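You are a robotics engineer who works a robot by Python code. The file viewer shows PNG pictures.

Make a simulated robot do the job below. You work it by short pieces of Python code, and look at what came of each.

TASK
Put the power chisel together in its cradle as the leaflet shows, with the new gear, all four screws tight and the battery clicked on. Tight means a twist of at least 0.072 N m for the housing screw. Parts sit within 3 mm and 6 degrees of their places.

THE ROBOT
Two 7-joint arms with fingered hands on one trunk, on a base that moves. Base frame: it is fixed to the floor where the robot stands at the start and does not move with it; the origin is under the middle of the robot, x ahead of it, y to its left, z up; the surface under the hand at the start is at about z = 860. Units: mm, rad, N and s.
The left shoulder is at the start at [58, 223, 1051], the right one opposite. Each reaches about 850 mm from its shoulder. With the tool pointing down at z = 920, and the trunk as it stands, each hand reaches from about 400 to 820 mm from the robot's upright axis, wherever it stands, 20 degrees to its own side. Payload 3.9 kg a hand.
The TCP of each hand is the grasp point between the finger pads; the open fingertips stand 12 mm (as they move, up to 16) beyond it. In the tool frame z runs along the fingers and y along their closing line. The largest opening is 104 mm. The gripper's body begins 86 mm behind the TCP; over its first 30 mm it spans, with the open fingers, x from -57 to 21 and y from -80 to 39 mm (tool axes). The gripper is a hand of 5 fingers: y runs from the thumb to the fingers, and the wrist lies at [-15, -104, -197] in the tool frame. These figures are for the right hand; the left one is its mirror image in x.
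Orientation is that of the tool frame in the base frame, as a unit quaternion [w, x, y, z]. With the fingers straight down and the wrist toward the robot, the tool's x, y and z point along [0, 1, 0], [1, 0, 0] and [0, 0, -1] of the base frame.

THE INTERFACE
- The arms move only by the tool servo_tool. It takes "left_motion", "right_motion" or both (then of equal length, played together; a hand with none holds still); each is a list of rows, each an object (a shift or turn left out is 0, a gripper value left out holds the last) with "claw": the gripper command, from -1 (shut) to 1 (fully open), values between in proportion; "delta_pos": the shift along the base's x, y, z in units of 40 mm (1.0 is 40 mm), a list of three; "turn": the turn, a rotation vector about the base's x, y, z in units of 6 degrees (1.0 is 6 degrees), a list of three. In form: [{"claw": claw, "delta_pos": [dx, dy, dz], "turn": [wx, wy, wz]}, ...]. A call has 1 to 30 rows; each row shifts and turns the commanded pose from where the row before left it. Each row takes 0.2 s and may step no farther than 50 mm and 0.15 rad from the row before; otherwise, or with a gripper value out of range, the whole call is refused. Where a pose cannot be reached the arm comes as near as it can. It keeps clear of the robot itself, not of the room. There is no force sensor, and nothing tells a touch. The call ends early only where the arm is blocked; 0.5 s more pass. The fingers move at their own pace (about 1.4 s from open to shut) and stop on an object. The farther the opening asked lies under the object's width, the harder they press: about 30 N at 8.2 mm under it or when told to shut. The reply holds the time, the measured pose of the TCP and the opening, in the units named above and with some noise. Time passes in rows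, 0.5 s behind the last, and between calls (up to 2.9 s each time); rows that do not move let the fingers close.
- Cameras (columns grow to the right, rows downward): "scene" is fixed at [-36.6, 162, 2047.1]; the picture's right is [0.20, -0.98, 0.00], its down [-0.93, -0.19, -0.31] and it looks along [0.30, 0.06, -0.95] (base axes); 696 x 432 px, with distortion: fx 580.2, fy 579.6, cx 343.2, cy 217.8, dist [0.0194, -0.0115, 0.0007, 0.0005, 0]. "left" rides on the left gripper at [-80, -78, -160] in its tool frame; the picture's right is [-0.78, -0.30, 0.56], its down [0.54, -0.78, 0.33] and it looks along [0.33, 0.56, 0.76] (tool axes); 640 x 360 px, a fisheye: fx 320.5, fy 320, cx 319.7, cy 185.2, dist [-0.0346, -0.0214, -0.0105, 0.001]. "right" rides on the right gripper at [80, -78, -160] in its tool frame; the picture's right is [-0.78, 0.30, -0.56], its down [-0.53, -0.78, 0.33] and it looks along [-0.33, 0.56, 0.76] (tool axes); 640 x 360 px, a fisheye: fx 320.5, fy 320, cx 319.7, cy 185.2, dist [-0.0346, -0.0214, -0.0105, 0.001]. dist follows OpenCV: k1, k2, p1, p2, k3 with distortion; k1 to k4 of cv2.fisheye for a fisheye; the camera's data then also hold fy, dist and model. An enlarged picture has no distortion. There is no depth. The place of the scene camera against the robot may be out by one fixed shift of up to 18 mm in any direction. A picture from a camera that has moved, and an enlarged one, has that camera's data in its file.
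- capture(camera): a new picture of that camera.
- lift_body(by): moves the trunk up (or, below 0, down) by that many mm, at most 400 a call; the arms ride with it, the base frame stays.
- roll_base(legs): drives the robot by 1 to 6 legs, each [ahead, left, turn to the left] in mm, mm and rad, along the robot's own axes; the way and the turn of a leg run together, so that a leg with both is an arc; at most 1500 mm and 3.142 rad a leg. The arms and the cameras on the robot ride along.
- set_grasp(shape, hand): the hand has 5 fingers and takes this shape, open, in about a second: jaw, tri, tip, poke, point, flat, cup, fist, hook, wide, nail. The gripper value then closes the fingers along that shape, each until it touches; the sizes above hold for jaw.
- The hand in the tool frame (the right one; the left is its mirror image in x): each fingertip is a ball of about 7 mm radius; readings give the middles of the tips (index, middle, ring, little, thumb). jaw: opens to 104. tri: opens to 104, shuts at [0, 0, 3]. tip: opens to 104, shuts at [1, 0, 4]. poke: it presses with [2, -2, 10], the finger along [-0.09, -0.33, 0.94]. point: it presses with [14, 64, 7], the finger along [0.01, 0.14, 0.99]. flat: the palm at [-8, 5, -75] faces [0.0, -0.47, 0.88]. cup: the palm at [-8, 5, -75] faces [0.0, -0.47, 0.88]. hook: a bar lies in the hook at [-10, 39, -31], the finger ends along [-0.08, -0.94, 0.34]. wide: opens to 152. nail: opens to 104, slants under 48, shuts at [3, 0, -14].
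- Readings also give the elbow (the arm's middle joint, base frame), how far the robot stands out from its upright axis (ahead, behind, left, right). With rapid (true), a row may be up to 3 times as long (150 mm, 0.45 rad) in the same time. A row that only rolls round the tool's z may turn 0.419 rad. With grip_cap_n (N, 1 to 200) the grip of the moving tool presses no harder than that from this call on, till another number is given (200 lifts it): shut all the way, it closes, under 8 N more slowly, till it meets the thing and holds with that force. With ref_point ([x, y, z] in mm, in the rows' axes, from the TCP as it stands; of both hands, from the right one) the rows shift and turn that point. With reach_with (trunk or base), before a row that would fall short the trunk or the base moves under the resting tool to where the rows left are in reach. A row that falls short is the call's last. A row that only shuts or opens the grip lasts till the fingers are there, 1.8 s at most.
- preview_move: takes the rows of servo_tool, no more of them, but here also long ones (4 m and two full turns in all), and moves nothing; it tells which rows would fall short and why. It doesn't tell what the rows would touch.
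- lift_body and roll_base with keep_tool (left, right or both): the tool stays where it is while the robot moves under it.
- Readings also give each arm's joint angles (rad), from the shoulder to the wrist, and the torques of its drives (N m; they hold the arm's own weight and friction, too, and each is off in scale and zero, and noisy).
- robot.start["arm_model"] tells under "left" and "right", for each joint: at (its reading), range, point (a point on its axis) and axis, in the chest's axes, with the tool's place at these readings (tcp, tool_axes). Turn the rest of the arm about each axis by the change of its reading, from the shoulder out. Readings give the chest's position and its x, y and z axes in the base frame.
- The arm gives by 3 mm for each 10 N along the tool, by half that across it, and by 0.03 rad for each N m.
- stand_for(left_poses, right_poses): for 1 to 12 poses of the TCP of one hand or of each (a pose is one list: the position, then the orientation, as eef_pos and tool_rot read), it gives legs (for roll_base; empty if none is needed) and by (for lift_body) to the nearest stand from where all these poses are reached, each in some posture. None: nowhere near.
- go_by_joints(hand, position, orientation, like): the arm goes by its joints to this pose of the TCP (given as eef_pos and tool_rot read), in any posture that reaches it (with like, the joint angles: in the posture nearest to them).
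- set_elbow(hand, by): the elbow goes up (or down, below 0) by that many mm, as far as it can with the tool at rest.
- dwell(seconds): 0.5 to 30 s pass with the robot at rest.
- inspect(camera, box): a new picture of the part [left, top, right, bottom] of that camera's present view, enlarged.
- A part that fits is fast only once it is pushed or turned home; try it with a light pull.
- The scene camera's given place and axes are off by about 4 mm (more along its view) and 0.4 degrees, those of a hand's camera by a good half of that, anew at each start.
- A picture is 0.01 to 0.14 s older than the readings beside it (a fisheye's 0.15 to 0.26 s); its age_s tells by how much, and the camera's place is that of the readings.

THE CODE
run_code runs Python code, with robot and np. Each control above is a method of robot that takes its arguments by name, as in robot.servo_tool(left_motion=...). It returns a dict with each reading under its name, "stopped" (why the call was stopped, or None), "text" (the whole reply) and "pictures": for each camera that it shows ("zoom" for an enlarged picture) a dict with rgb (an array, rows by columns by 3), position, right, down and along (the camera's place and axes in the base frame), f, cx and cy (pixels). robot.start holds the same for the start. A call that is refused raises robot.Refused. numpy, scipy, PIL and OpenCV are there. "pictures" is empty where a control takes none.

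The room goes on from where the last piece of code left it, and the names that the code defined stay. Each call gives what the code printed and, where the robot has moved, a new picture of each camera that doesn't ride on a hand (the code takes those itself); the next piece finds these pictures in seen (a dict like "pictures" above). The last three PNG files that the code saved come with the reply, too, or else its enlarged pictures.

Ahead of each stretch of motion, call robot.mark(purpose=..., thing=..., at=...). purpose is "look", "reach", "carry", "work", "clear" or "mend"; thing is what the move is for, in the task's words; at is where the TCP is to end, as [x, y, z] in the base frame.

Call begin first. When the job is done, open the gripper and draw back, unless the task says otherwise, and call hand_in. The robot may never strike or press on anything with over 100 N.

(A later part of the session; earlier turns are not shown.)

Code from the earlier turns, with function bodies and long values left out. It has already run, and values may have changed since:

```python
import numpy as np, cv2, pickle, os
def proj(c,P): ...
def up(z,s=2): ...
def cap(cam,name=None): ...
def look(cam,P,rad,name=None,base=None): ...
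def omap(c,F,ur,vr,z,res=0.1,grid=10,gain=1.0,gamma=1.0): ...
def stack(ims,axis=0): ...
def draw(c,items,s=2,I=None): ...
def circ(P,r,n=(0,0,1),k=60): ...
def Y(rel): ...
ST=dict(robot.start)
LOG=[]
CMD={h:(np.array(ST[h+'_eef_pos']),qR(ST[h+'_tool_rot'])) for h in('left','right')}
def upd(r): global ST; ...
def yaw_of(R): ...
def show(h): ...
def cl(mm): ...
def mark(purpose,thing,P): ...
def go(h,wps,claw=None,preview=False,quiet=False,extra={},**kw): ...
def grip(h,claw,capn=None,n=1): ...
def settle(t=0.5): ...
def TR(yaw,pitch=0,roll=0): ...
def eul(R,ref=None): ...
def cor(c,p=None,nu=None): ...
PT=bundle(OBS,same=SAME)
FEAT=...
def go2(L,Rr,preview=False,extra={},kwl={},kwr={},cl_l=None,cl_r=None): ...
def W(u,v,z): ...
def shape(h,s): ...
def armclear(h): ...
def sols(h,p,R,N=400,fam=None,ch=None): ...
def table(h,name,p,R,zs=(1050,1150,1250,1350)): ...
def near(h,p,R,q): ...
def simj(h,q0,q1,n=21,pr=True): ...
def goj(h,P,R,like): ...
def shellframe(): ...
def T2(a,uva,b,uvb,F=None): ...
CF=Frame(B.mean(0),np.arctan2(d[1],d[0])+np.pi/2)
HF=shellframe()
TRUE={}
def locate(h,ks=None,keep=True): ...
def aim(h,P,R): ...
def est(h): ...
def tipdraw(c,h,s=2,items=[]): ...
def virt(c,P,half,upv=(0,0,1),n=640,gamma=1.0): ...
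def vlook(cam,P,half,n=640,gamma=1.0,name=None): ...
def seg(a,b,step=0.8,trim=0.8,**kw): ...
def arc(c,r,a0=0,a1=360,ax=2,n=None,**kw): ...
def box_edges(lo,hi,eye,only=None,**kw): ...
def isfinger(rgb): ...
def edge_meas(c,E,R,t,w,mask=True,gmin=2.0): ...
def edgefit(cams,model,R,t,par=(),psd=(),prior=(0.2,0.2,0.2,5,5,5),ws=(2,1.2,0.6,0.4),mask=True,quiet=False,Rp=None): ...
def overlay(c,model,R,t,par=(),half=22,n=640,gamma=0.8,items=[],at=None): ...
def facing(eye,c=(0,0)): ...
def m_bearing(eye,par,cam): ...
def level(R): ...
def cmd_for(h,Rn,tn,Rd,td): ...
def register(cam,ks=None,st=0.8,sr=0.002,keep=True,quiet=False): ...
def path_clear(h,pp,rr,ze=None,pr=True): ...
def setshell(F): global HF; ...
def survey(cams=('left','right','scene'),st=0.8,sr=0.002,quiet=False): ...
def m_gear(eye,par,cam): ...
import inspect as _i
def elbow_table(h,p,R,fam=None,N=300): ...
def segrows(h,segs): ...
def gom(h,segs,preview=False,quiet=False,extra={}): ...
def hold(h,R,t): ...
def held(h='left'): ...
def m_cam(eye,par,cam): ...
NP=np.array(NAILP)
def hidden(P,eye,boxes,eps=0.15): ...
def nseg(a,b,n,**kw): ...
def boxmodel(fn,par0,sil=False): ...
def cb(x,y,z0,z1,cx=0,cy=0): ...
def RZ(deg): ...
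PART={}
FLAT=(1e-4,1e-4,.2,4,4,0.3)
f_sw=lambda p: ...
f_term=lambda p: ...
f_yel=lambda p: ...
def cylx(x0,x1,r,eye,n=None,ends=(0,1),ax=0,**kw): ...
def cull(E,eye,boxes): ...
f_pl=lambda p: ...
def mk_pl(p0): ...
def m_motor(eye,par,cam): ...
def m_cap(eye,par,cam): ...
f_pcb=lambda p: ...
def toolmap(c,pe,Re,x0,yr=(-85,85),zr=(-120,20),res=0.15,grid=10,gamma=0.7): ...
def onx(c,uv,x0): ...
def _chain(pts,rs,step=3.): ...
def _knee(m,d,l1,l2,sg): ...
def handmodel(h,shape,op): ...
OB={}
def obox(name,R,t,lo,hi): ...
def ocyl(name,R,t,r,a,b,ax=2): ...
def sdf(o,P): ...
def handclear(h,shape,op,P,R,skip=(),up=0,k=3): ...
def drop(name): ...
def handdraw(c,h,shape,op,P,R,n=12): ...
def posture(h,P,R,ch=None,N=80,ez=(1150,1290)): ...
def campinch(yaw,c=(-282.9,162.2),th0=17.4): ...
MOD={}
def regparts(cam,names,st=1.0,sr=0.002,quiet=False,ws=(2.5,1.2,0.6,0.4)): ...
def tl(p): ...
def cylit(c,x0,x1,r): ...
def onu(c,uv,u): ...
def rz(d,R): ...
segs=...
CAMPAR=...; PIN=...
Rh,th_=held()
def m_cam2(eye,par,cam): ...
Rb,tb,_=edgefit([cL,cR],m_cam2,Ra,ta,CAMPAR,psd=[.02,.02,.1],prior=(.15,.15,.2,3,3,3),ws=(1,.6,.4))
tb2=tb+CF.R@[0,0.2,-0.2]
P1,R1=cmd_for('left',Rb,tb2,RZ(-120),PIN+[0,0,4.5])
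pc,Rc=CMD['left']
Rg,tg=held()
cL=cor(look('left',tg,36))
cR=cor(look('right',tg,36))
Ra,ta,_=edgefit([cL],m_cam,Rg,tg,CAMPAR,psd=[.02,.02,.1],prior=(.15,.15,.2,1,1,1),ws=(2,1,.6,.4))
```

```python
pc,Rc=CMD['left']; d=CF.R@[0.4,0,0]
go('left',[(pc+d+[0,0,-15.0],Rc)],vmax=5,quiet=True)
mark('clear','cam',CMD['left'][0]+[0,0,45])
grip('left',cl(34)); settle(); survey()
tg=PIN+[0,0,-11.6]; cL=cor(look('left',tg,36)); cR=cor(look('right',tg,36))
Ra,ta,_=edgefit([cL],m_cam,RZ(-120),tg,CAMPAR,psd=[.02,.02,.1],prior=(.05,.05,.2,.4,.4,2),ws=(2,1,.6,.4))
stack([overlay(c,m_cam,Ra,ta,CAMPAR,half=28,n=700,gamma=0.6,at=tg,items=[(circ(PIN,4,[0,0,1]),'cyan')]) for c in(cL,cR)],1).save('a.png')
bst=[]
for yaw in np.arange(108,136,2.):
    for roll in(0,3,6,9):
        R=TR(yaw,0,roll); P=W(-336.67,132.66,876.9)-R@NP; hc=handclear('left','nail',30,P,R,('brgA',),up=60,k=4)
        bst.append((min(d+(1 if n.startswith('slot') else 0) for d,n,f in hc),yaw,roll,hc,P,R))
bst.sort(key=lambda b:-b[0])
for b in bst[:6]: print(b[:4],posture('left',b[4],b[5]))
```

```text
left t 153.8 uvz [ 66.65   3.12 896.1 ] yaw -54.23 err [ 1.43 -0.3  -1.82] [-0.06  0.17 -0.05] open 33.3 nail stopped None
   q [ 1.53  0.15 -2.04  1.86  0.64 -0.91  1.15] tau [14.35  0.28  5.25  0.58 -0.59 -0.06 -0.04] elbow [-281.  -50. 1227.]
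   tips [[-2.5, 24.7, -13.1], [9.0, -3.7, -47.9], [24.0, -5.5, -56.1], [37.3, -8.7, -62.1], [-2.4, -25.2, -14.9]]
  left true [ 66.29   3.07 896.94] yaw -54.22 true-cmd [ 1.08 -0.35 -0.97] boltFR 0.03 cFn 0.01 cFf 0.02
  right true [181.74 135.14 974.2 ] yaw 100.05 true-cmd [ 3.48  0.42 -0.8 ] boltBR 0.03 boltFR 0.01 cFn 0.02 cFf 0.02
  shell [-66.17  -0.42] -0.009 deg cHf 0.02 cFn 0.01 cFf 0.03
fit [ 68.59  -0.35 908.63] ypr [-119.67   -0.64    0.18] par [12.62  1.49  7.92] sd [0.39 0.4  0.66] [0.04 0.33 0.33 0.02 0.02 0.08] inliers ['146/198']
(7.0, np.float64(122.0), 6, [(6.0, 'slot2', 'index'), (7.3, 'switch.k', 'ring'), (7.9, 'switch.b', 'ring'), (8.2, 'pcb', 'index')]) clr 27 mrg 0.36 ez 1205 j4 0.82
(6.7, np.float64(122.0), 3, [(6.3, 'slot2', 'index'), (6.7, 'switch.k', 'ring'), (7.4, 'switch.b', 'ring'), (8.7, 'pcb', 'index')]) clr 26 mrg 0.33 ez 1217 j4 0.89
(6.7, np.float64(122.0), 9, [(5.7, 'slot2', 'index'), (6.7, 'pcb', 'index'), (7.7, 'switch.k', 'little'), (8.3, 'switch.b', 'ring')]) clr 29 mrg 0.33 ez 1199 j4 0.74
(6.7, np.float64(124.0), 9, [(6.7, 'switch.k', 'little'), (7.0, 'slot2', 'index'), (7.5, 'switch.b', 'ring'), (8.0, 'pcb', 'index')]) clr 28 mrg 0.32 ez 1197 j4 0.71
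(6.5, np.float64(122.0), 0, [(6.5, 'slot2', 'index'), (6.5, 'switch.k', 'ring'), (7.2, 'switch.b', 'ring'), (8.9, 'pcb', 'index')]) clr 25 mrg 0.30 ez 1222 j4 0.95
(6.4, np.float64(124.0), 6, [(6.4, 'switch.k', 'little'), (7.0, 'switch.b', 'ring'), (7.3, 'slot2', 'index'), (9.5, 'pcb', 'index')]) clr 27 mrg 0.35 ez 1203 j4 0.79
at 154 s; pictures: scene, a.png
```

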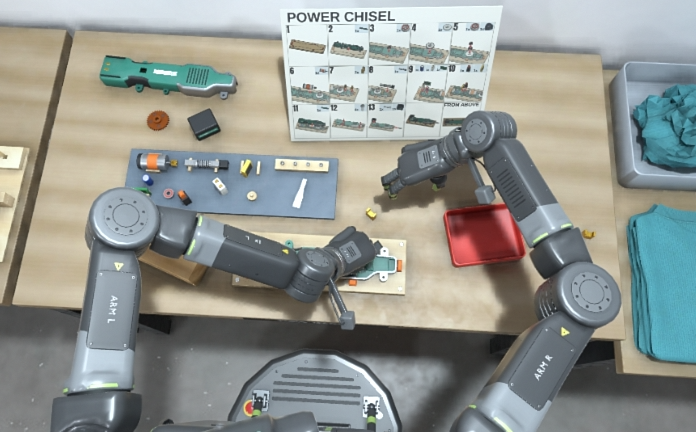

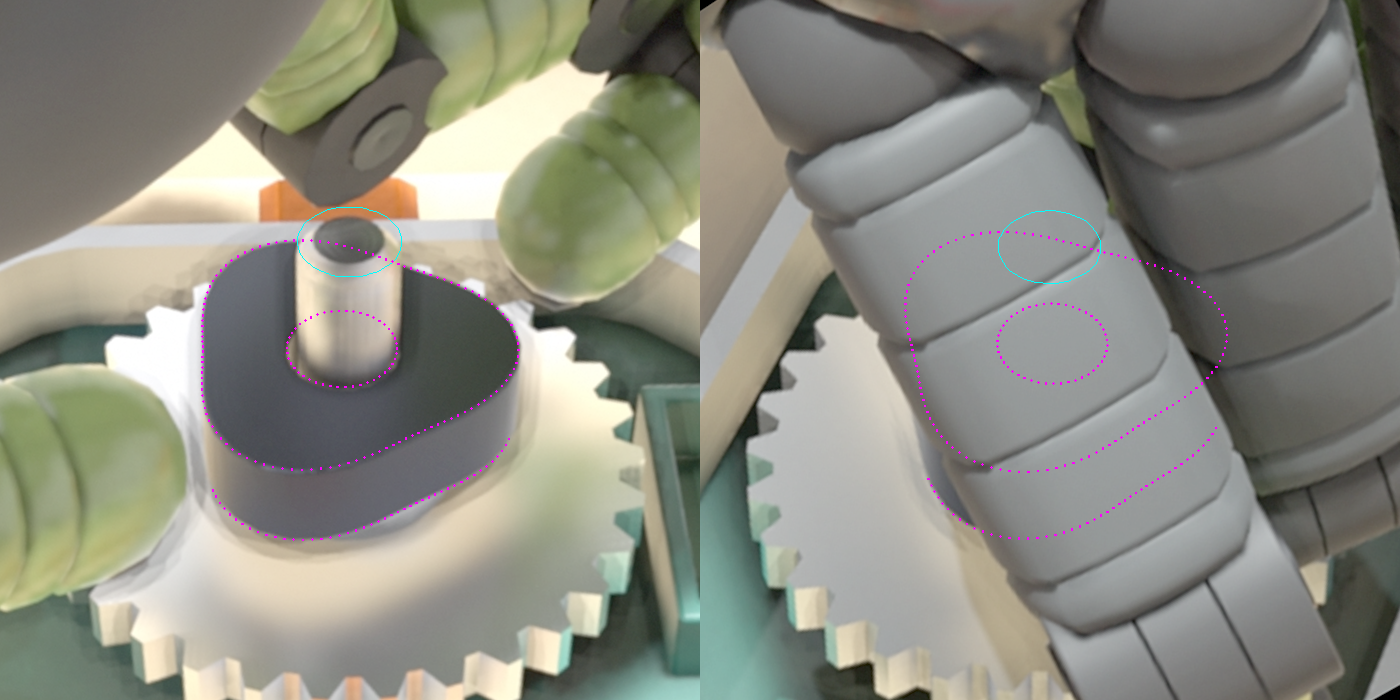

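```python
tb0=PT['brgA'].copy(); R=TR(122,0,6); Pg=np.r_[tb0[:2],876.9]-R@NP
pc,Rc=CMD['left']; TRUE['left']=(CF.R@[1.3,0.3,-0.8],np.eye(3)); P1,R1=aim('left',Pg+[0,0,58],R)
def lerp(a,b,s): return a+(b-a)*s
wps=[(pc+[0,0,26],Rc),(lerp(pc,P1,0.1)+[0,0,42],TR(-32,0,8)),(lerp(pc,P1,0.5)+[0,0,35],TR(38,0,7)),(lerp(pc,P1,0.93)+[0,0,18],TR(108,0,6)),(P1,R1)]
pp,rr=go('left',wps,preview=True,wmax=0.14); o=path_clear('left',pp,rr); hc=[handclear('left','nail',33,p,r_,k=1)[0][0] for p,r_ in zip(pp,rr)]; print(hc)
if np.nanmin(o[:,0])>25 and min(hc)>5:
    mark('reach','second bearing',Pg)
    go('left',wps,wmax=0.14,claw=(cl(30),0.3,0.6)); settle()
    survey(('right',),quiet=True); regparts('left',['switch','cap','motor','brgA','plunger','pcb']); print('arm',armclear('left'))
    pe,Re=est('left'); cL=cor(look('left',tb0+[0,0,25],70)); cR=cor(look('right',tb0+[0,0,35],65))
    print('want',CF.l(Pg)); print(handclear('left','nail',ST['left_opening'],np.r_[pe[:2],Pg[2]],Re,('brgA',),up=60,k=5))
    stack([draw(virt(c,tb0+[0,0,35],65,n=700,gamma=0.6),handdraw(c,'left','nail',ST['left_opening'],pe,Re)[::3],s=1) for c in(cL,cR)],1).save('a.png')
```

```text
24 rows: every row is in reach
left fingertips at the last pose, as now bent (base frame): [[290.0, 646.0, 934.0], [302.0, 620.0, 969.0], [293.0, 608.0, 978.0], [285.0, 600.0, 987.0], [322.0, 609.0, 936.0]]
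clr [103. 114. 119. 116. 112. 108. 105. 102.  99.  96.  93.  91.  89.  87.  85.  75.  64.  56.  52.  48.  38.  31.  28.  27.  27.] 
margin [0.53 0.54 0.58 0.57 0.55 0.54 0.54 0.54 0.51 0.45 0.39 0.34 0.29 0.25 0.21 0.18 0.15 0.13 0.11 0.09 0.08 0.06 0.06 0.06 0.07] 
elbow z [1228. 1242. 1248. 1248. 1246. 1244. 1241. 1239. 1236. 1234. 1231. 1229. 1226. 1224. 1221. 1219. 1216. 1214. 1211. 1209. 1206. 1204. 1200. 1194. 1191.] 
q end [ 1.37  0.47 -1.64  0.96  1.27 -1.94  2.57]
[173.0, 179.8, 183.0, 176.5, 166.8, 154.9, 145.7, 139.1, 133.3, 116.2, 99.0, 85.8, 77.9, 75.7, 65.5, 57.2, 56.1, 41.8, 32.3, 26.4, 25.0, 26.2, 20.3, 19.9, 22.6]
left t 159.4 uvz [-335.97  128.44  920.4 ] yaw 122.17 err [-0.27 -1.21 -1.19] [-0.15  0.21  0.17] open 31.4 nail stopped None
   q [ 1.43  0.46 -1.78  0.97  1.39 -1.89  2.6 ] tau [17.38  0.54  3.57 -0.61 -0.25 -1.    0.02] elbow [-374.  -75. 1205.]
   tips [[-1.5, 23.3, -13.5], [9.0, -3.7, -47.9], [25.0, -6.6, -55.3], [37.3, -8.7, -62.1], [-2.1, -23.1, -14.6]]
  left true [-335.36  129.35  919.38] yaw 122.06 true-cmd [ 0.34 -0.31 -2.21] switch 15/49 cap 71/128 motor 200/268 brgA 244/362 plunger 52/135 pcb 192/276
arm 26.092010801314785
want [-334.4   129.96  862.79]
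[(6.2, 'slot2', 'index'), (8.1, 'switch.k', 'ring'), (8.7, 'pcb', 'index'), (8.7, 'switch.b', 'ring'), (22.0, 'blk1', 'thumb')]
at 160 s; pictures: scene, a.png
```

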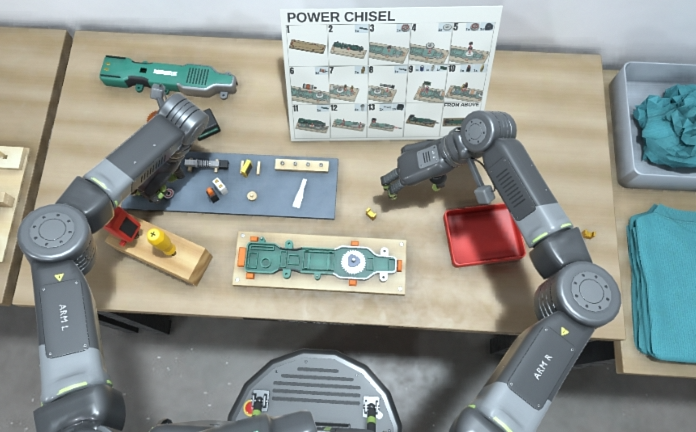

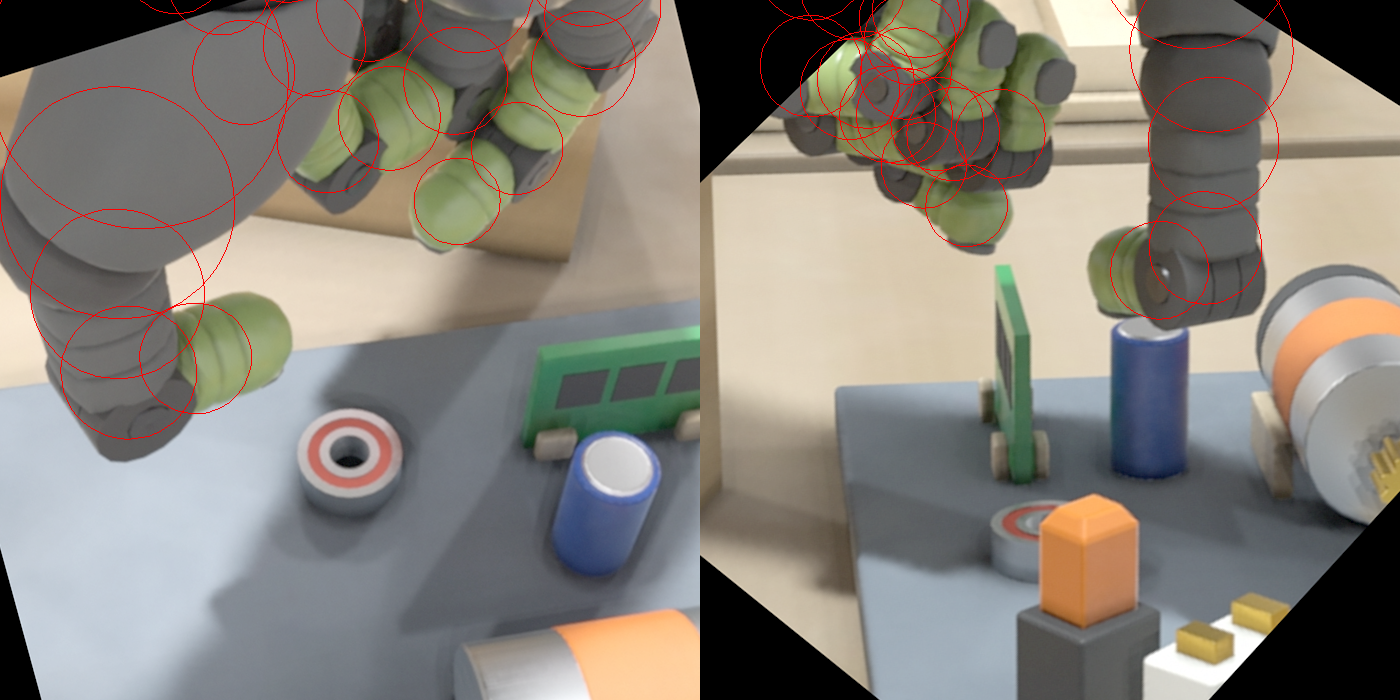

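```python
cS=cor(look('scene',W(-250,140,885),80)); omap(cS,CF,(-330,-180),(85,215),869.6,res=0.14,grid=10,gamma=0.7).save('a.png')
up(vlook('right',W(-260,140,890),70,n=900,gamma=0.8),1).save('b.png')
up(cap('scene'),2).save('c.png')
for l in LOG[-4:]: print(l['time'],l.get('stopped'))
print(CF.l(pp).round(0)[-10:])
```

```text
153.8 None
154.3 None
159.4 None
159.9 None
[[-182.   81.  944.]
 [-202.   88.  944.]
 [-223.   94.  943.]
 [-243.  101.  942.]
 [-263.  107.  941.]
 [-283.  113.  940.]
 [-301.  119.  939.]
 [-318.  124.  934.]
 [-330.  128.  926.]
 [-336.  130.  922.]]
at 160 s; pictures: a.png, b.png, c.png
```

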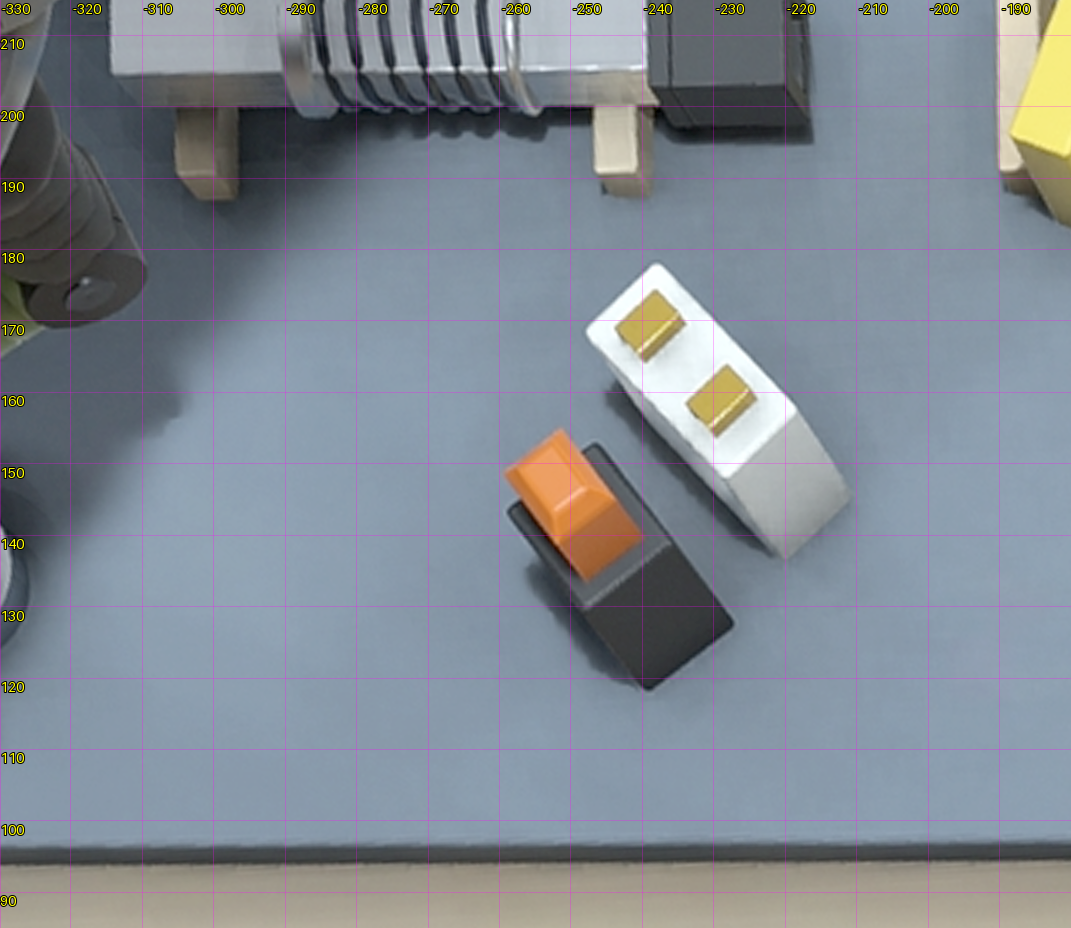

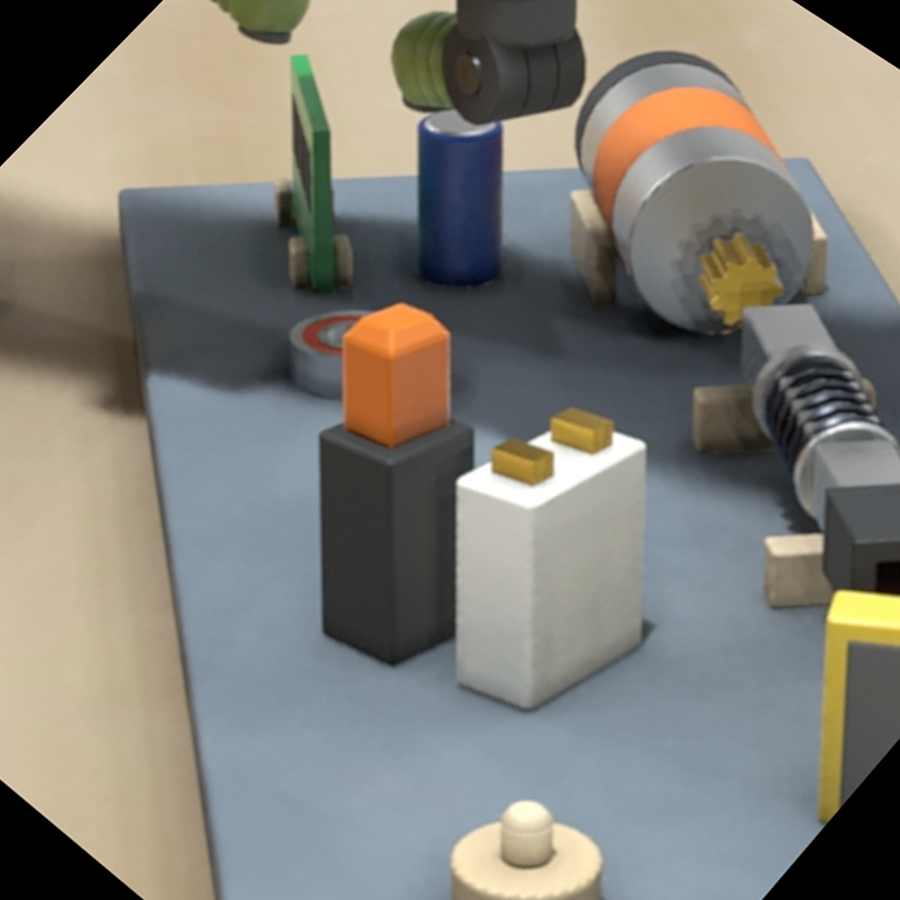

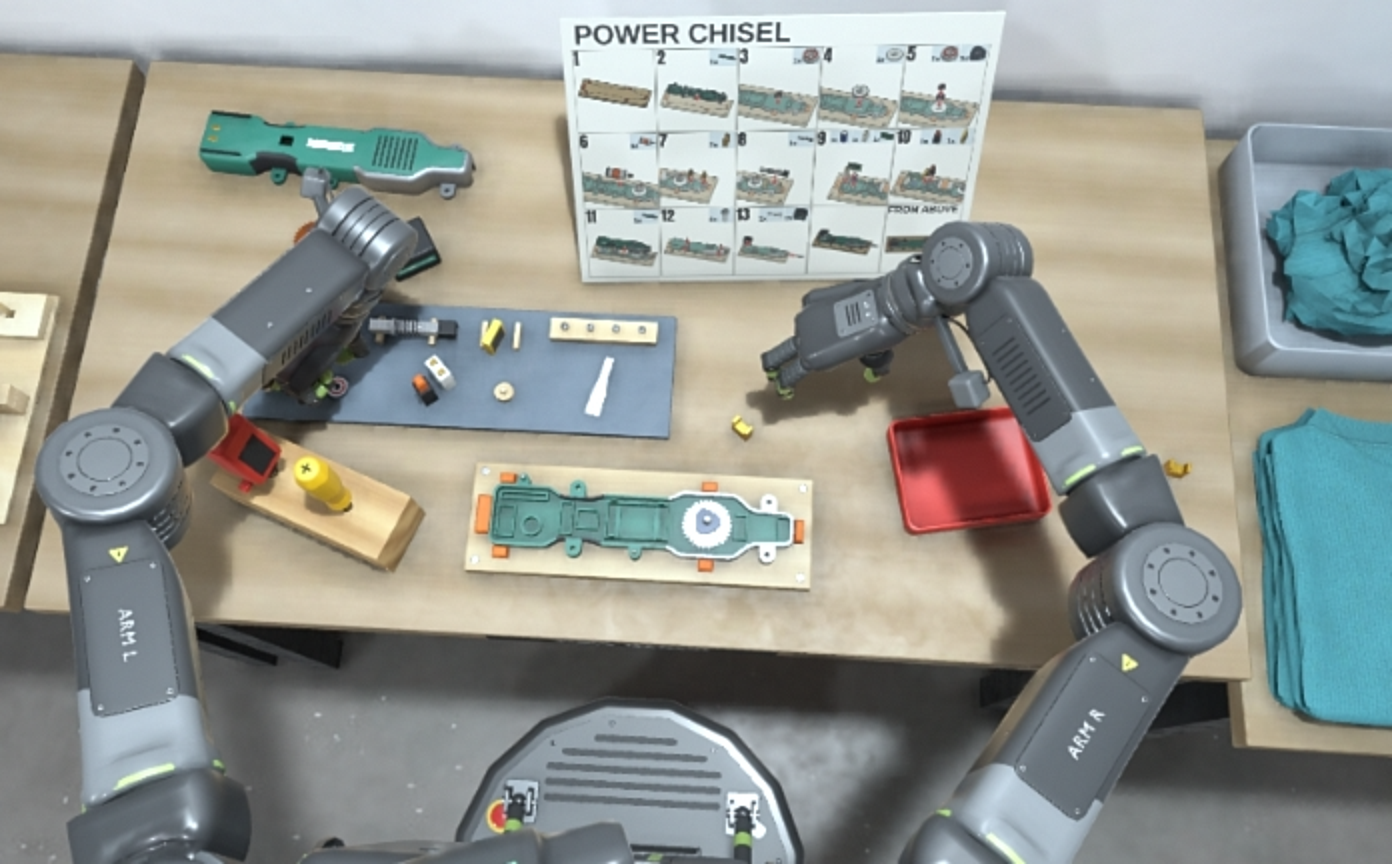

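```python
def refit(k,t=None,cams=('scene','right'),prior=FLAT,mask=False,rad=42,ws=(3,2,1.2,0.6,0.4)):
    R,t0,p=PART[k]; t=t0 if t is None else t; cs=[cor(look(c,t+[0,0,18],rad)) for c in cams]
    R,t,_=edgefit(cs,MOD[k],R,t,p,psd=[.01]*len(p),prior=prior,mask=mask,ws=ws); d=t-t0; dR=R@PART[k][0].T; PART[k]=(R,t,p)
    for n,o in list(OB.items()):
        if n.split('.')[0]==k: OB[n]=(o[0],dR@o[1],t+dR@(o[2]-t0))+o[3:]
    return stack([overlay(c,MOD[k],R,t,p,half=36,n=460,at=t+[0,0,20]) for c in cs],1)
open('lib.py','a').write('\n'+_i.getsource(refit) if False else '')
refit('switch',W(-238.6,130.3,869.9)).save('a.png')
regparts('left',['cap','motor','brgA','plunger','pcb']); pe,Re=est('left')
cL=cor(look('left',tb0,22)); Rb,tb,_=edgefit([cL],m_bearing,CF.R,tb0,prior=(1e-3,1e-3,1e-4,3,3,.1))
R=TR(122,0,6); Pg=np.r_[tb[:2],876.9]-R@NP; P1,R1=aim('left',Pg,R)
pp,rr=go('left',[(P1,R1)],preview=True,vmax=12); o=path_clear('left',pp,rr)
```

```text
fit [-238.06  129.07  870.03] ypr [127.51  -0.    -0.  ] par [16.76 15.87 34.   11.44 10.03 50.86] sd [0.01 0.01 0.25] [0.04 0.04 0.05 0.01 0.01 0.01 0.01 0.01 0.01] inliers ['189/245', '117/263']
  left true [-335.33  129.31  919.26] yaw 122.06 true-cmd [ 0.37 -0.35 -2.33] cap 74/128 motor 191/268 brgA 266/362 plunger 49/136 pcb 205/274
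fit [-336.63  132.47  877.6 ] ypr [0. 0. 0.] par [] sd [0.06 0.06 0.01] [0.03 0.07 0.1 ] inliers ['264/362']
6 rows: every row is in reach
left fingertips at the last pose, as now bent (base frame): [[291.0, 645.0, 878.0], [303.0, 619.0, 912.0], [293.0, 607.0, 922.0], [285.0, 600.0, 930.0], [321.0, 610.0, 879.0]]
clr [27. 27. 27. 26. 18. 13. 10.] 
margin [0.12 0.14 0.16 0.18 0.2  0.22 0.23] 
elbow z [1207. 1204. 1198. 1191. 1184. 1179. 1176.] 
q end [ 1.34  0.4  -1.8   0.83  1.37 -1.78  2.56]
at 160 s; pictures: scene, a.png
```

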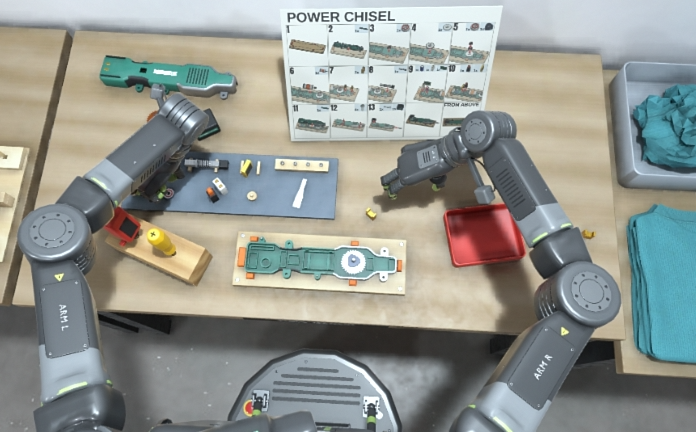

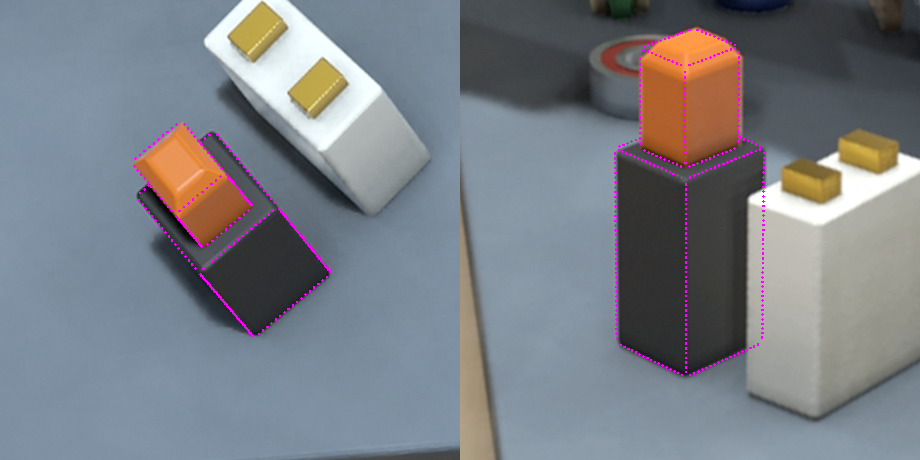

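```python
upd(robot.set_elbow(hand='left',by=30)); show('left')
P1,R1=aim('left',Pg+[0,0,11],R)
pp,rr=go('left',[(P1-[0,0,11],R1)],preview=True,vmax=12); o=path_clear('left',pp,rr)
if np.nanmin(o[:,0])>15:
    go('left',[(P1,R1)],vmax=14); settle()
    survey(('right',),quiet=True); regparts('left',['cap','motor','brgA','pcb']); print('arm',armclear('left'))
    pe,Re=est('left'); cL=cor(look('left',tb+[0,0,8],50)); cR=cor(look('right',tb+[0,0,15],55))
    Rb,tb,_=edgefit([cL],m_bearing,CF.R,tb,prior=(1e-3,1e-3,1e-4,3,3,.1))
    tips=[tl(t) for t in ST['left_fingertips']]; it=[(circ(np.r_[tips[i][:2],877],7,[0,0,1]),'cyan') for i in(0,4)]+[(circ(tips[i],7,cL['position']-tips[i]),'red') for i in(0,4)]
    print([(Y(122).T@(tips[i]-tb)).round(1) for i in(0,4)])
    vl=virt(cL,tb+[0,0,8],42,n=700,gamma=0.6); vr=virt(cR,tb+[0,0,12],45,n=700,gamma=0.6)
    stack([draw(vl,it,s=1),draw(vr,[(circ(tips[i],7,cR['position']-tips[i]),'red') for i in(0,4)],s=1)],1).save('a.png')
```

```text
left t 160.9 uvz [-335.52  128.78  920.8 ] yaw 122.03 err [ 0.18 -0.87 -0.79] [-0.01  0.11  0.03] open 31.4 nail stopped None
   q [ 1.55  0.43 -2.04  0.98  1.6  -1.77  2.62] tau [17.4   0.71  3.37 -1.64 -0.34 -1.01 -0.07] elbow [-365.  -66. 1233.]
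   tips [[-1.5, 23.3, -13.5], [9.0, -3.7, -47.9], [25.0, -6.6, -55.3], [37.3, -8.7, -62.1], [-2.1, -23.1, -14.6]]
6 rows: every row is in reach
left fingertips at the last pose, as now bent (base frame): [[291.0, 645.0, 878.0], [303.0, 619.0, 912.0], [293.0, 607.0, 922.0], [285.0, 600.0, 930.0], [321.0, 610.0, 879.0]]
clr [27. 27. 27. 27. 27. 27. 27.] 
margin [0.24 0.25 0.27 0.29 0.3  0.32 0.32] 
elbow z [1235. 1232. 1224. 1216. 1208. 1202. 1199.] 
q end [ 1.43  0.37 -2.05  0.83  1.58 -1.68  2.57]
left t 162.2 uvz [-334.73  128.67  874.3 ] yaw 122.05 err [ 0.   -1.45 -1.81] [-0.09 -0.01  0.11] open 31.4 nail stopped None
   q [ 1.45  0.38 -2.03  0.87  1.57 -1.71  2.58] tau [17.64  0.33  2.81 -1.52 -0.38 -0.85 -0.07] elbow [-351.  -67. 1203.]
   tips [[-1.5, 23.3, -13.5], [9.0, -3.7, -47.9], [25.0, -6.6, -55.3], [37.3, -8.7, -62.1], [-2.1, -23.1, -14.6]]
  left true [-334.21  130.31  873.79] yaw 122.13 true-cmd [ 0.52  0.19 -2.33] cap 90/128 motor 227/267 brgA 323/362 pcb 200/240
arm 26.089264155669696
fit [-336.65  132.45  877.59] ypr [-0.  0. -0.] par [] sd [0.06 0.06 0.01] [0.04 0.09 0.1 ] inliers ['229/362']
[array([ 0.2, 22.3, -9.5]), array([ -0.6, -24.1, -10.4])]
at 163 s; pictures: scene, a.png
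```

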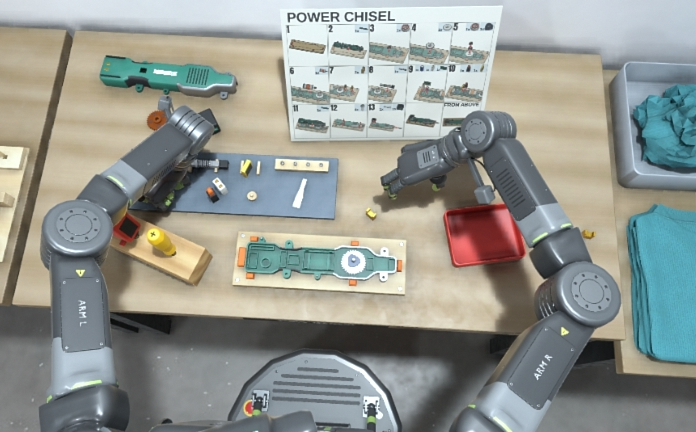

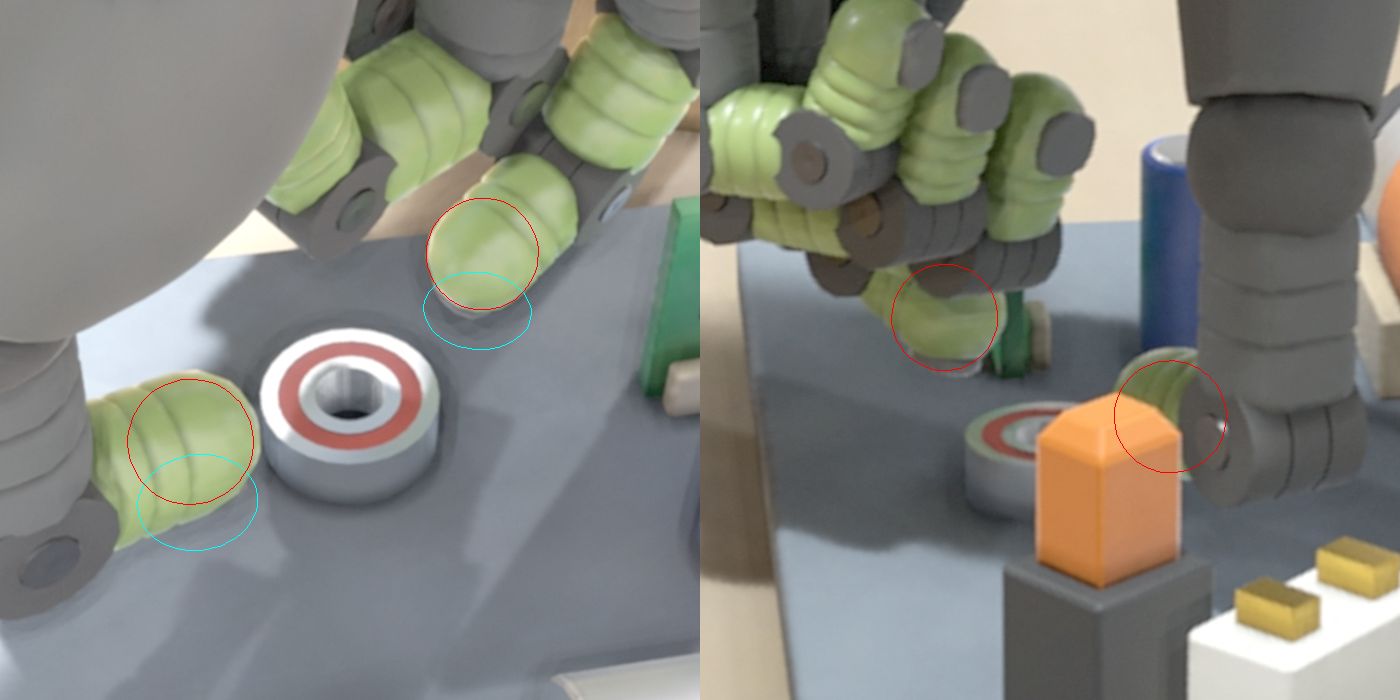

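```python
pc,Rc=CMD['left']; d=Y(122)@[-0.4,0.8,0]
go('left',[(pc+d+[0,0,-11.2],Rc)],vmax=4.5); 
grip('left',-1,5); settle(0.5); show('left')
FEAT.pop('brgA',None); regparts('left',['cap','motor','pcb'])
pe,Re=est('left'); cL=cor(look('left',tb+[0,0,5],40))
Rb,tb,_=edgefit([cL],m_bearing,CF.R,tb,prior=(.03,.03,1e-4,3,3,.3))
tips=[tl(t) for t in ST['left_fingertips']]; print([ (Y(122).T@(tips[i]-tb)).round(1) for i in(0,4)])
overlay(cL,m_bearing,Rb,tb,(),half=32,n=700,gamma=0.6).save('a.png')
hold('left',Rb,tb); drop('brgA'); PIN=HF.w([135.3,0,920.1])
P1,R1=cmd_for('left',Rb,tb,rz(-112,level(Rb)),PIN+[0,0,14]); pc,Rc=CMD['left']
segs=[([(pc+[0,0,24],Rc)],dict(vmax=8,ease=False)),
      ([(pc+[0,0,52],Rc),(lerp(pc,P1,0.15)+[0,0,70],rz(-16,Rc)),(lerp(pc,P1,0.9)+[0,0,20],rz(-102,Rc)),(P1,R1)],dict(vmax=30,wmax=0.14))]
pp,rr=gom('left',segs,preview=True); o=path_clear('left',pp,rr); print([handclear('left','nail',16,p,r_,k=1)[0][0] for p,r_ in zip(pp,rr)]); print(CF.l(pp[-1]),yaw_of(R1))
```

```text
left t 163.7 uvz [-335.65  130.01  863.8 ] yaw 122.05 err [-0.03 -0.03 -1.11] [-0.09 -0.01  0.11] open 31.4 nail stopped None
   q [ 1.42  0.38 -2.03  0.84  1.56 -1.7   2.58] tau [17.7   1.25  2.52 -1.23 -0.34 -0.85  0.03] elbow [-348.  -64. 1198.]
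   tips [[-1.5, 23.3, -13.5], [9.0, -3.7, -47.9], [25.0, -6.6, -55.3], [37.3, -8.7, -62.1], [-2.1, -23.1, -14.6]]
left t 165.2 uvz [-335.74  130.03  863.9 ] yaw 122.05 err [-0.13 -0.01 -1.01] [-0.09 -0.01  0.11] open 14.6 nail stopped None
   q [ 1.42  0.38 -2.03  0.84  1.56 -1.7   2.58] tau [17.79  0.48  2.41 -1.3  -0.24 -0.94 -0.07] elbow [-347.  -66. 1200.]
   tips [[-3.2, 13.9, -14.5], [9.1, -3.3, -50.7], [25.4, -6.9, -59.1], [36.1, -8.6, -64.9], [-2.3, -15.6, -15.0]]
left t 165.7 uvz [-335.73  130.13  864.1 ] yaw 122.05 err [-0.11  0.09 -0.81] [-0.09 -0.01  0.11] open 14.4 nail stopped None
   q [ 1.43  0.38 -2.03  0.84  1.56 -1.7   2.58] tau [17.5   0.91  2.24 -1.39 -0.25 -0.9  -0.01] elbow [-347.  -66. 1200.]
   tips [[-3.2, 13.9, -14.5], [8.9, -3.2, -56.3], [25.4, -7.6, -63.5], [35.9, -6.8, -69.0], [-2.3, -15.6, -15.0]]
  left true [-335.72  129.91  863.93] yaw 122.11 true-cmd [-0.1  -0.13 -0.99] cap 101/128 motor 222/268 pcb 224/240
fit [-336.7   132.47  877.6 ] ypr [-0.   -0.65  0.16] par [] sd [0.37 0.76 0.01] [0.07 0.25 0.27] inliers ['171/243']
[array([-2. , 14.4, -0.4]), array([ -1.3, -15.1,  -1. ])]
21 rows: every row is in reach
clr [ 26.  27.  27.  27.  27.  27.  27.  29.  39.  49.  52.  62.  78.  99. 123. 148. 156. 166. 170. 175. 177. 177.] 
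margin [0.32 0.31 0.3  0.29 0.28 0.26 0.24 0.23 0.23 0.25 0.26 0.28 0.29 0.31 0.33 0.35 0.37 0.4  0.35 0.3  0.25 0.23] 
elbow z [1197. 1201. 1205. 1209. 1213. 1222. 1241. 1252. 1258. 1262. 1265. 1268. 1270. 1272. 1273. 1274. 1275. 1275. 1275. 1274. 1269. 1266.] 
q end [ 1.64 -0.17 -2.06  1.7   1.04 -1.48  2.15]
[6.1, 6.1, 6.1, 6.9, 8.6, 17.9, 41.6, 36.0, 31.6, 31.8, 36.1, 44.5, 59.9, 78.6, 87.5, 102.1, 121.8, 143.6, 148.5, 156.4, 164.2, 169.1]
[ 66.49  -0.09 921.41] 9.936816872578309
at 166 s; pictures: scene, a.png
```

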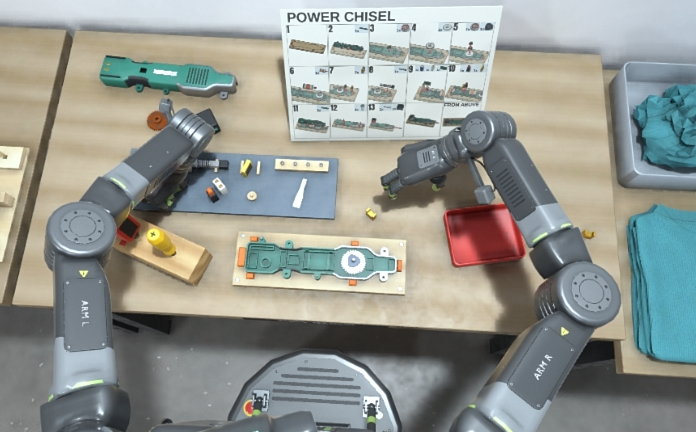

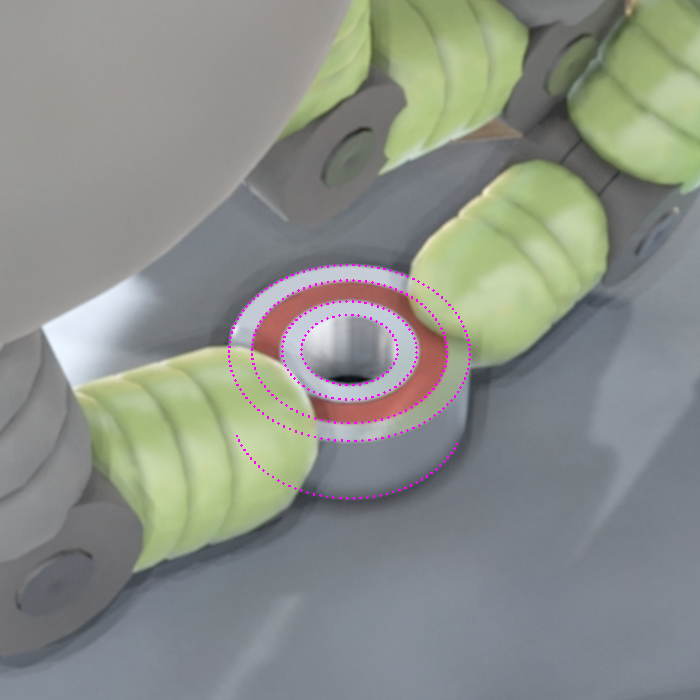

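```python
mark('carry','second bearing',P1+[0,0,-17])
gom('left',segs[:1])
if ST['left_opening']>11:
    gom('left',segs[1:]); settle(); survey()
    Rg,tg=held(); print('expected',CF.l(tg))
    cL=cor(look('left',tg,25)); cR=cor(look('right',tg,25))
    Rg,tg,pg=edgefit([cL,cR],m_bearing,Rg,tg,prior=(.2,.2,1e-4,5,5,5))
    PIN=HF.w([135.3,0,920.1]); print('pin',CF.l(PIN))
    stack([overlay(c,m_bearing,Rg,tg,pg,half=30,n=700,gamma=0.6,at=tg-[0,0,8],items=[(circ(PIN,4,[0,0,1]),'cyan')]) for c in(cor(look('left',tg,48)),cor(look('right',tg,48)))],1).save('a.png')
```

```text
left t 167.1 uvz [-335.46  130.59  887.8 ] yaw 122.05 err [ 0.16  0.55 -1.11] [-0.09 -0.01  0.11] open 14.3 nail stopped None
   q [ 1.48  0.39 -2.04  0.89  1.59 -1.72  2.59] tau [17.66  0.61  2.98 -1.59 -0.25 -0.99 -0.06] elbow [-353.  -66. 1214.]
   tips [[-2.8, 14.1, -12.5], [9.0, -1.8, -56.6], [25.4, -6.5, -63.5], [37.3, -5.7, -69.2], [-2.3, -15.6, -15.0]]
left t 171.0 uvz [ 67.45  -1.14 921.6 ] yaw 9.86 err [ 0.96 -1.05  0.19] [-0.21  0.14 -0.07] open 14.0 nail stopped None
   q [ 1.48 -0.1  -1.9   1.7   0.89 -1.65  2.03] tau [14.28 -0.72  5.22  0.52 -0.56 -0.63 -0.01] elbow [-190.  -52. 1214.]
   tips [[-2.8, 14.1, -12.5], [9.0, -1.8, -56.6], [25.2, -4.8, -64.3], [37.3, -5.7, -69.2], [-1.7, -15.2, -15.1]]
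  left true [ 68.17  -1.3  921.42] yaw 9.89 true-cmd [ 1.68 -1.21  0.01] boltBR 0.01 boltFR 0.03 cHn 0.01 cFn 0.02 cFf 0.05
  right true [181.63 135.14 974.25] yaw 100.08 true-cmd [ 3.37  0.42 -0.75] boltBR 0.03 boltFR 0.02 cHf 0.01 cFn 0.03 cFf 0.02
  shell [-66.18  -0.4 ] -0.019 deg cFf 0.03
expected [ 70.88  -1.38 935.09]
fit [ 71.08  -1.67 935.3 ] ypr [-112.23   -0.82    0.43] par [] sd [0.29 0.36 0.01] [0.09 0.04 0.09] inliers ['112/126', '219/286']
pin [ 69.12  -0.44 920.1 ]
at 171 s; pictures: scene, a.png
```

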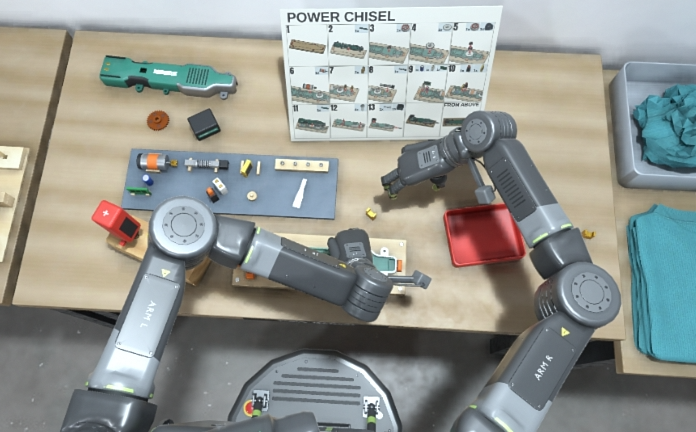

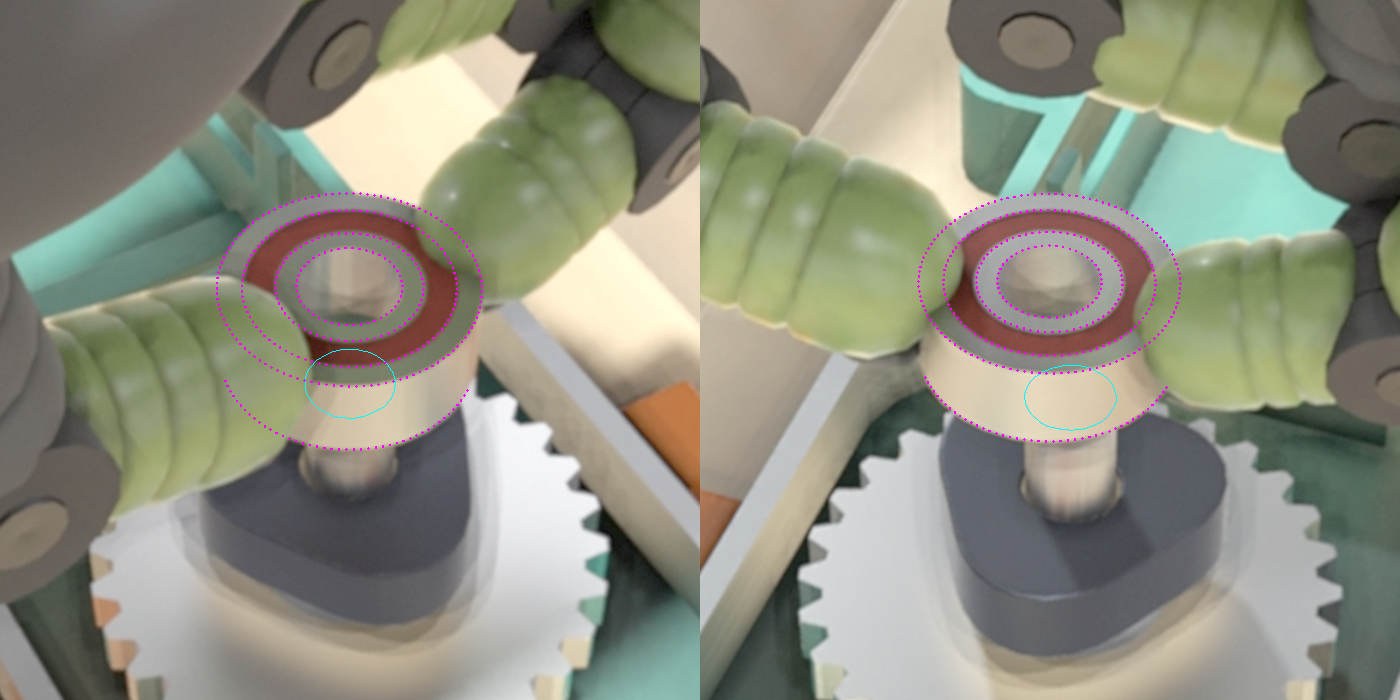

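```python
hold('left',Rg,tg)
P1,R1=cmd_for('left',Rg,tg,level(Rg),PIN+[0,0,5.0]); pc,Rc=CMD['left']
go('left',[(np.r_[P1[:2],pc[2]-4],R1),(P1,R1)],vmax=2.8,quiet=True); settle(); survey()
Rg,tg=held(); print('expected',CF.l(tg))
cL=cor(look('left',tg,36)); cR=cor(look('right',tg,36))
Rg,tg,pg=edgefit([cL,cR],m_bearing,Rg,tg,prior=(.2,.2,1e-4,5,5,5))
stack([overlay(c,m_bearing,Rg,tg,pg,half=28,n=700,gamma=0.6,at=tg-[0,0,8],items=[(circ(PIN,4,[0,0,1]),'cyan')]) for c in(cL,cR)],1).save('a.png')
```

```text
left true [ 65.83   0.64 910.81] yaw 9.94 true-cmd [ 1.32 -0.72 -0.41] boltBR 0.02 boltFR 0.01 cHn 0.00 cFn 0.05 cFf 0.03
  right true [181.78 135.1  974.31] yaw 100.05 true-cmd [ 3.52  0.39 -0.69] boltBR 0.03 boltFR 0.02 cHf 0.01 cFn 0.03 cFf 0.02
  shell [-66.18  -0.41] -0.008 deg cHf 0.02 cFf 0.03
expected [ 68.78   0.04 924.68]
fit [ 68.73  -0.   924.5 ] ypr [-112.17    0.31   -0.07] par [] sd [0.32 0.43 0.01] [0.1  0.05 0.1 ] inliers ['104/127', '204/270']
at 173 s; pictures: scene, a.png
```

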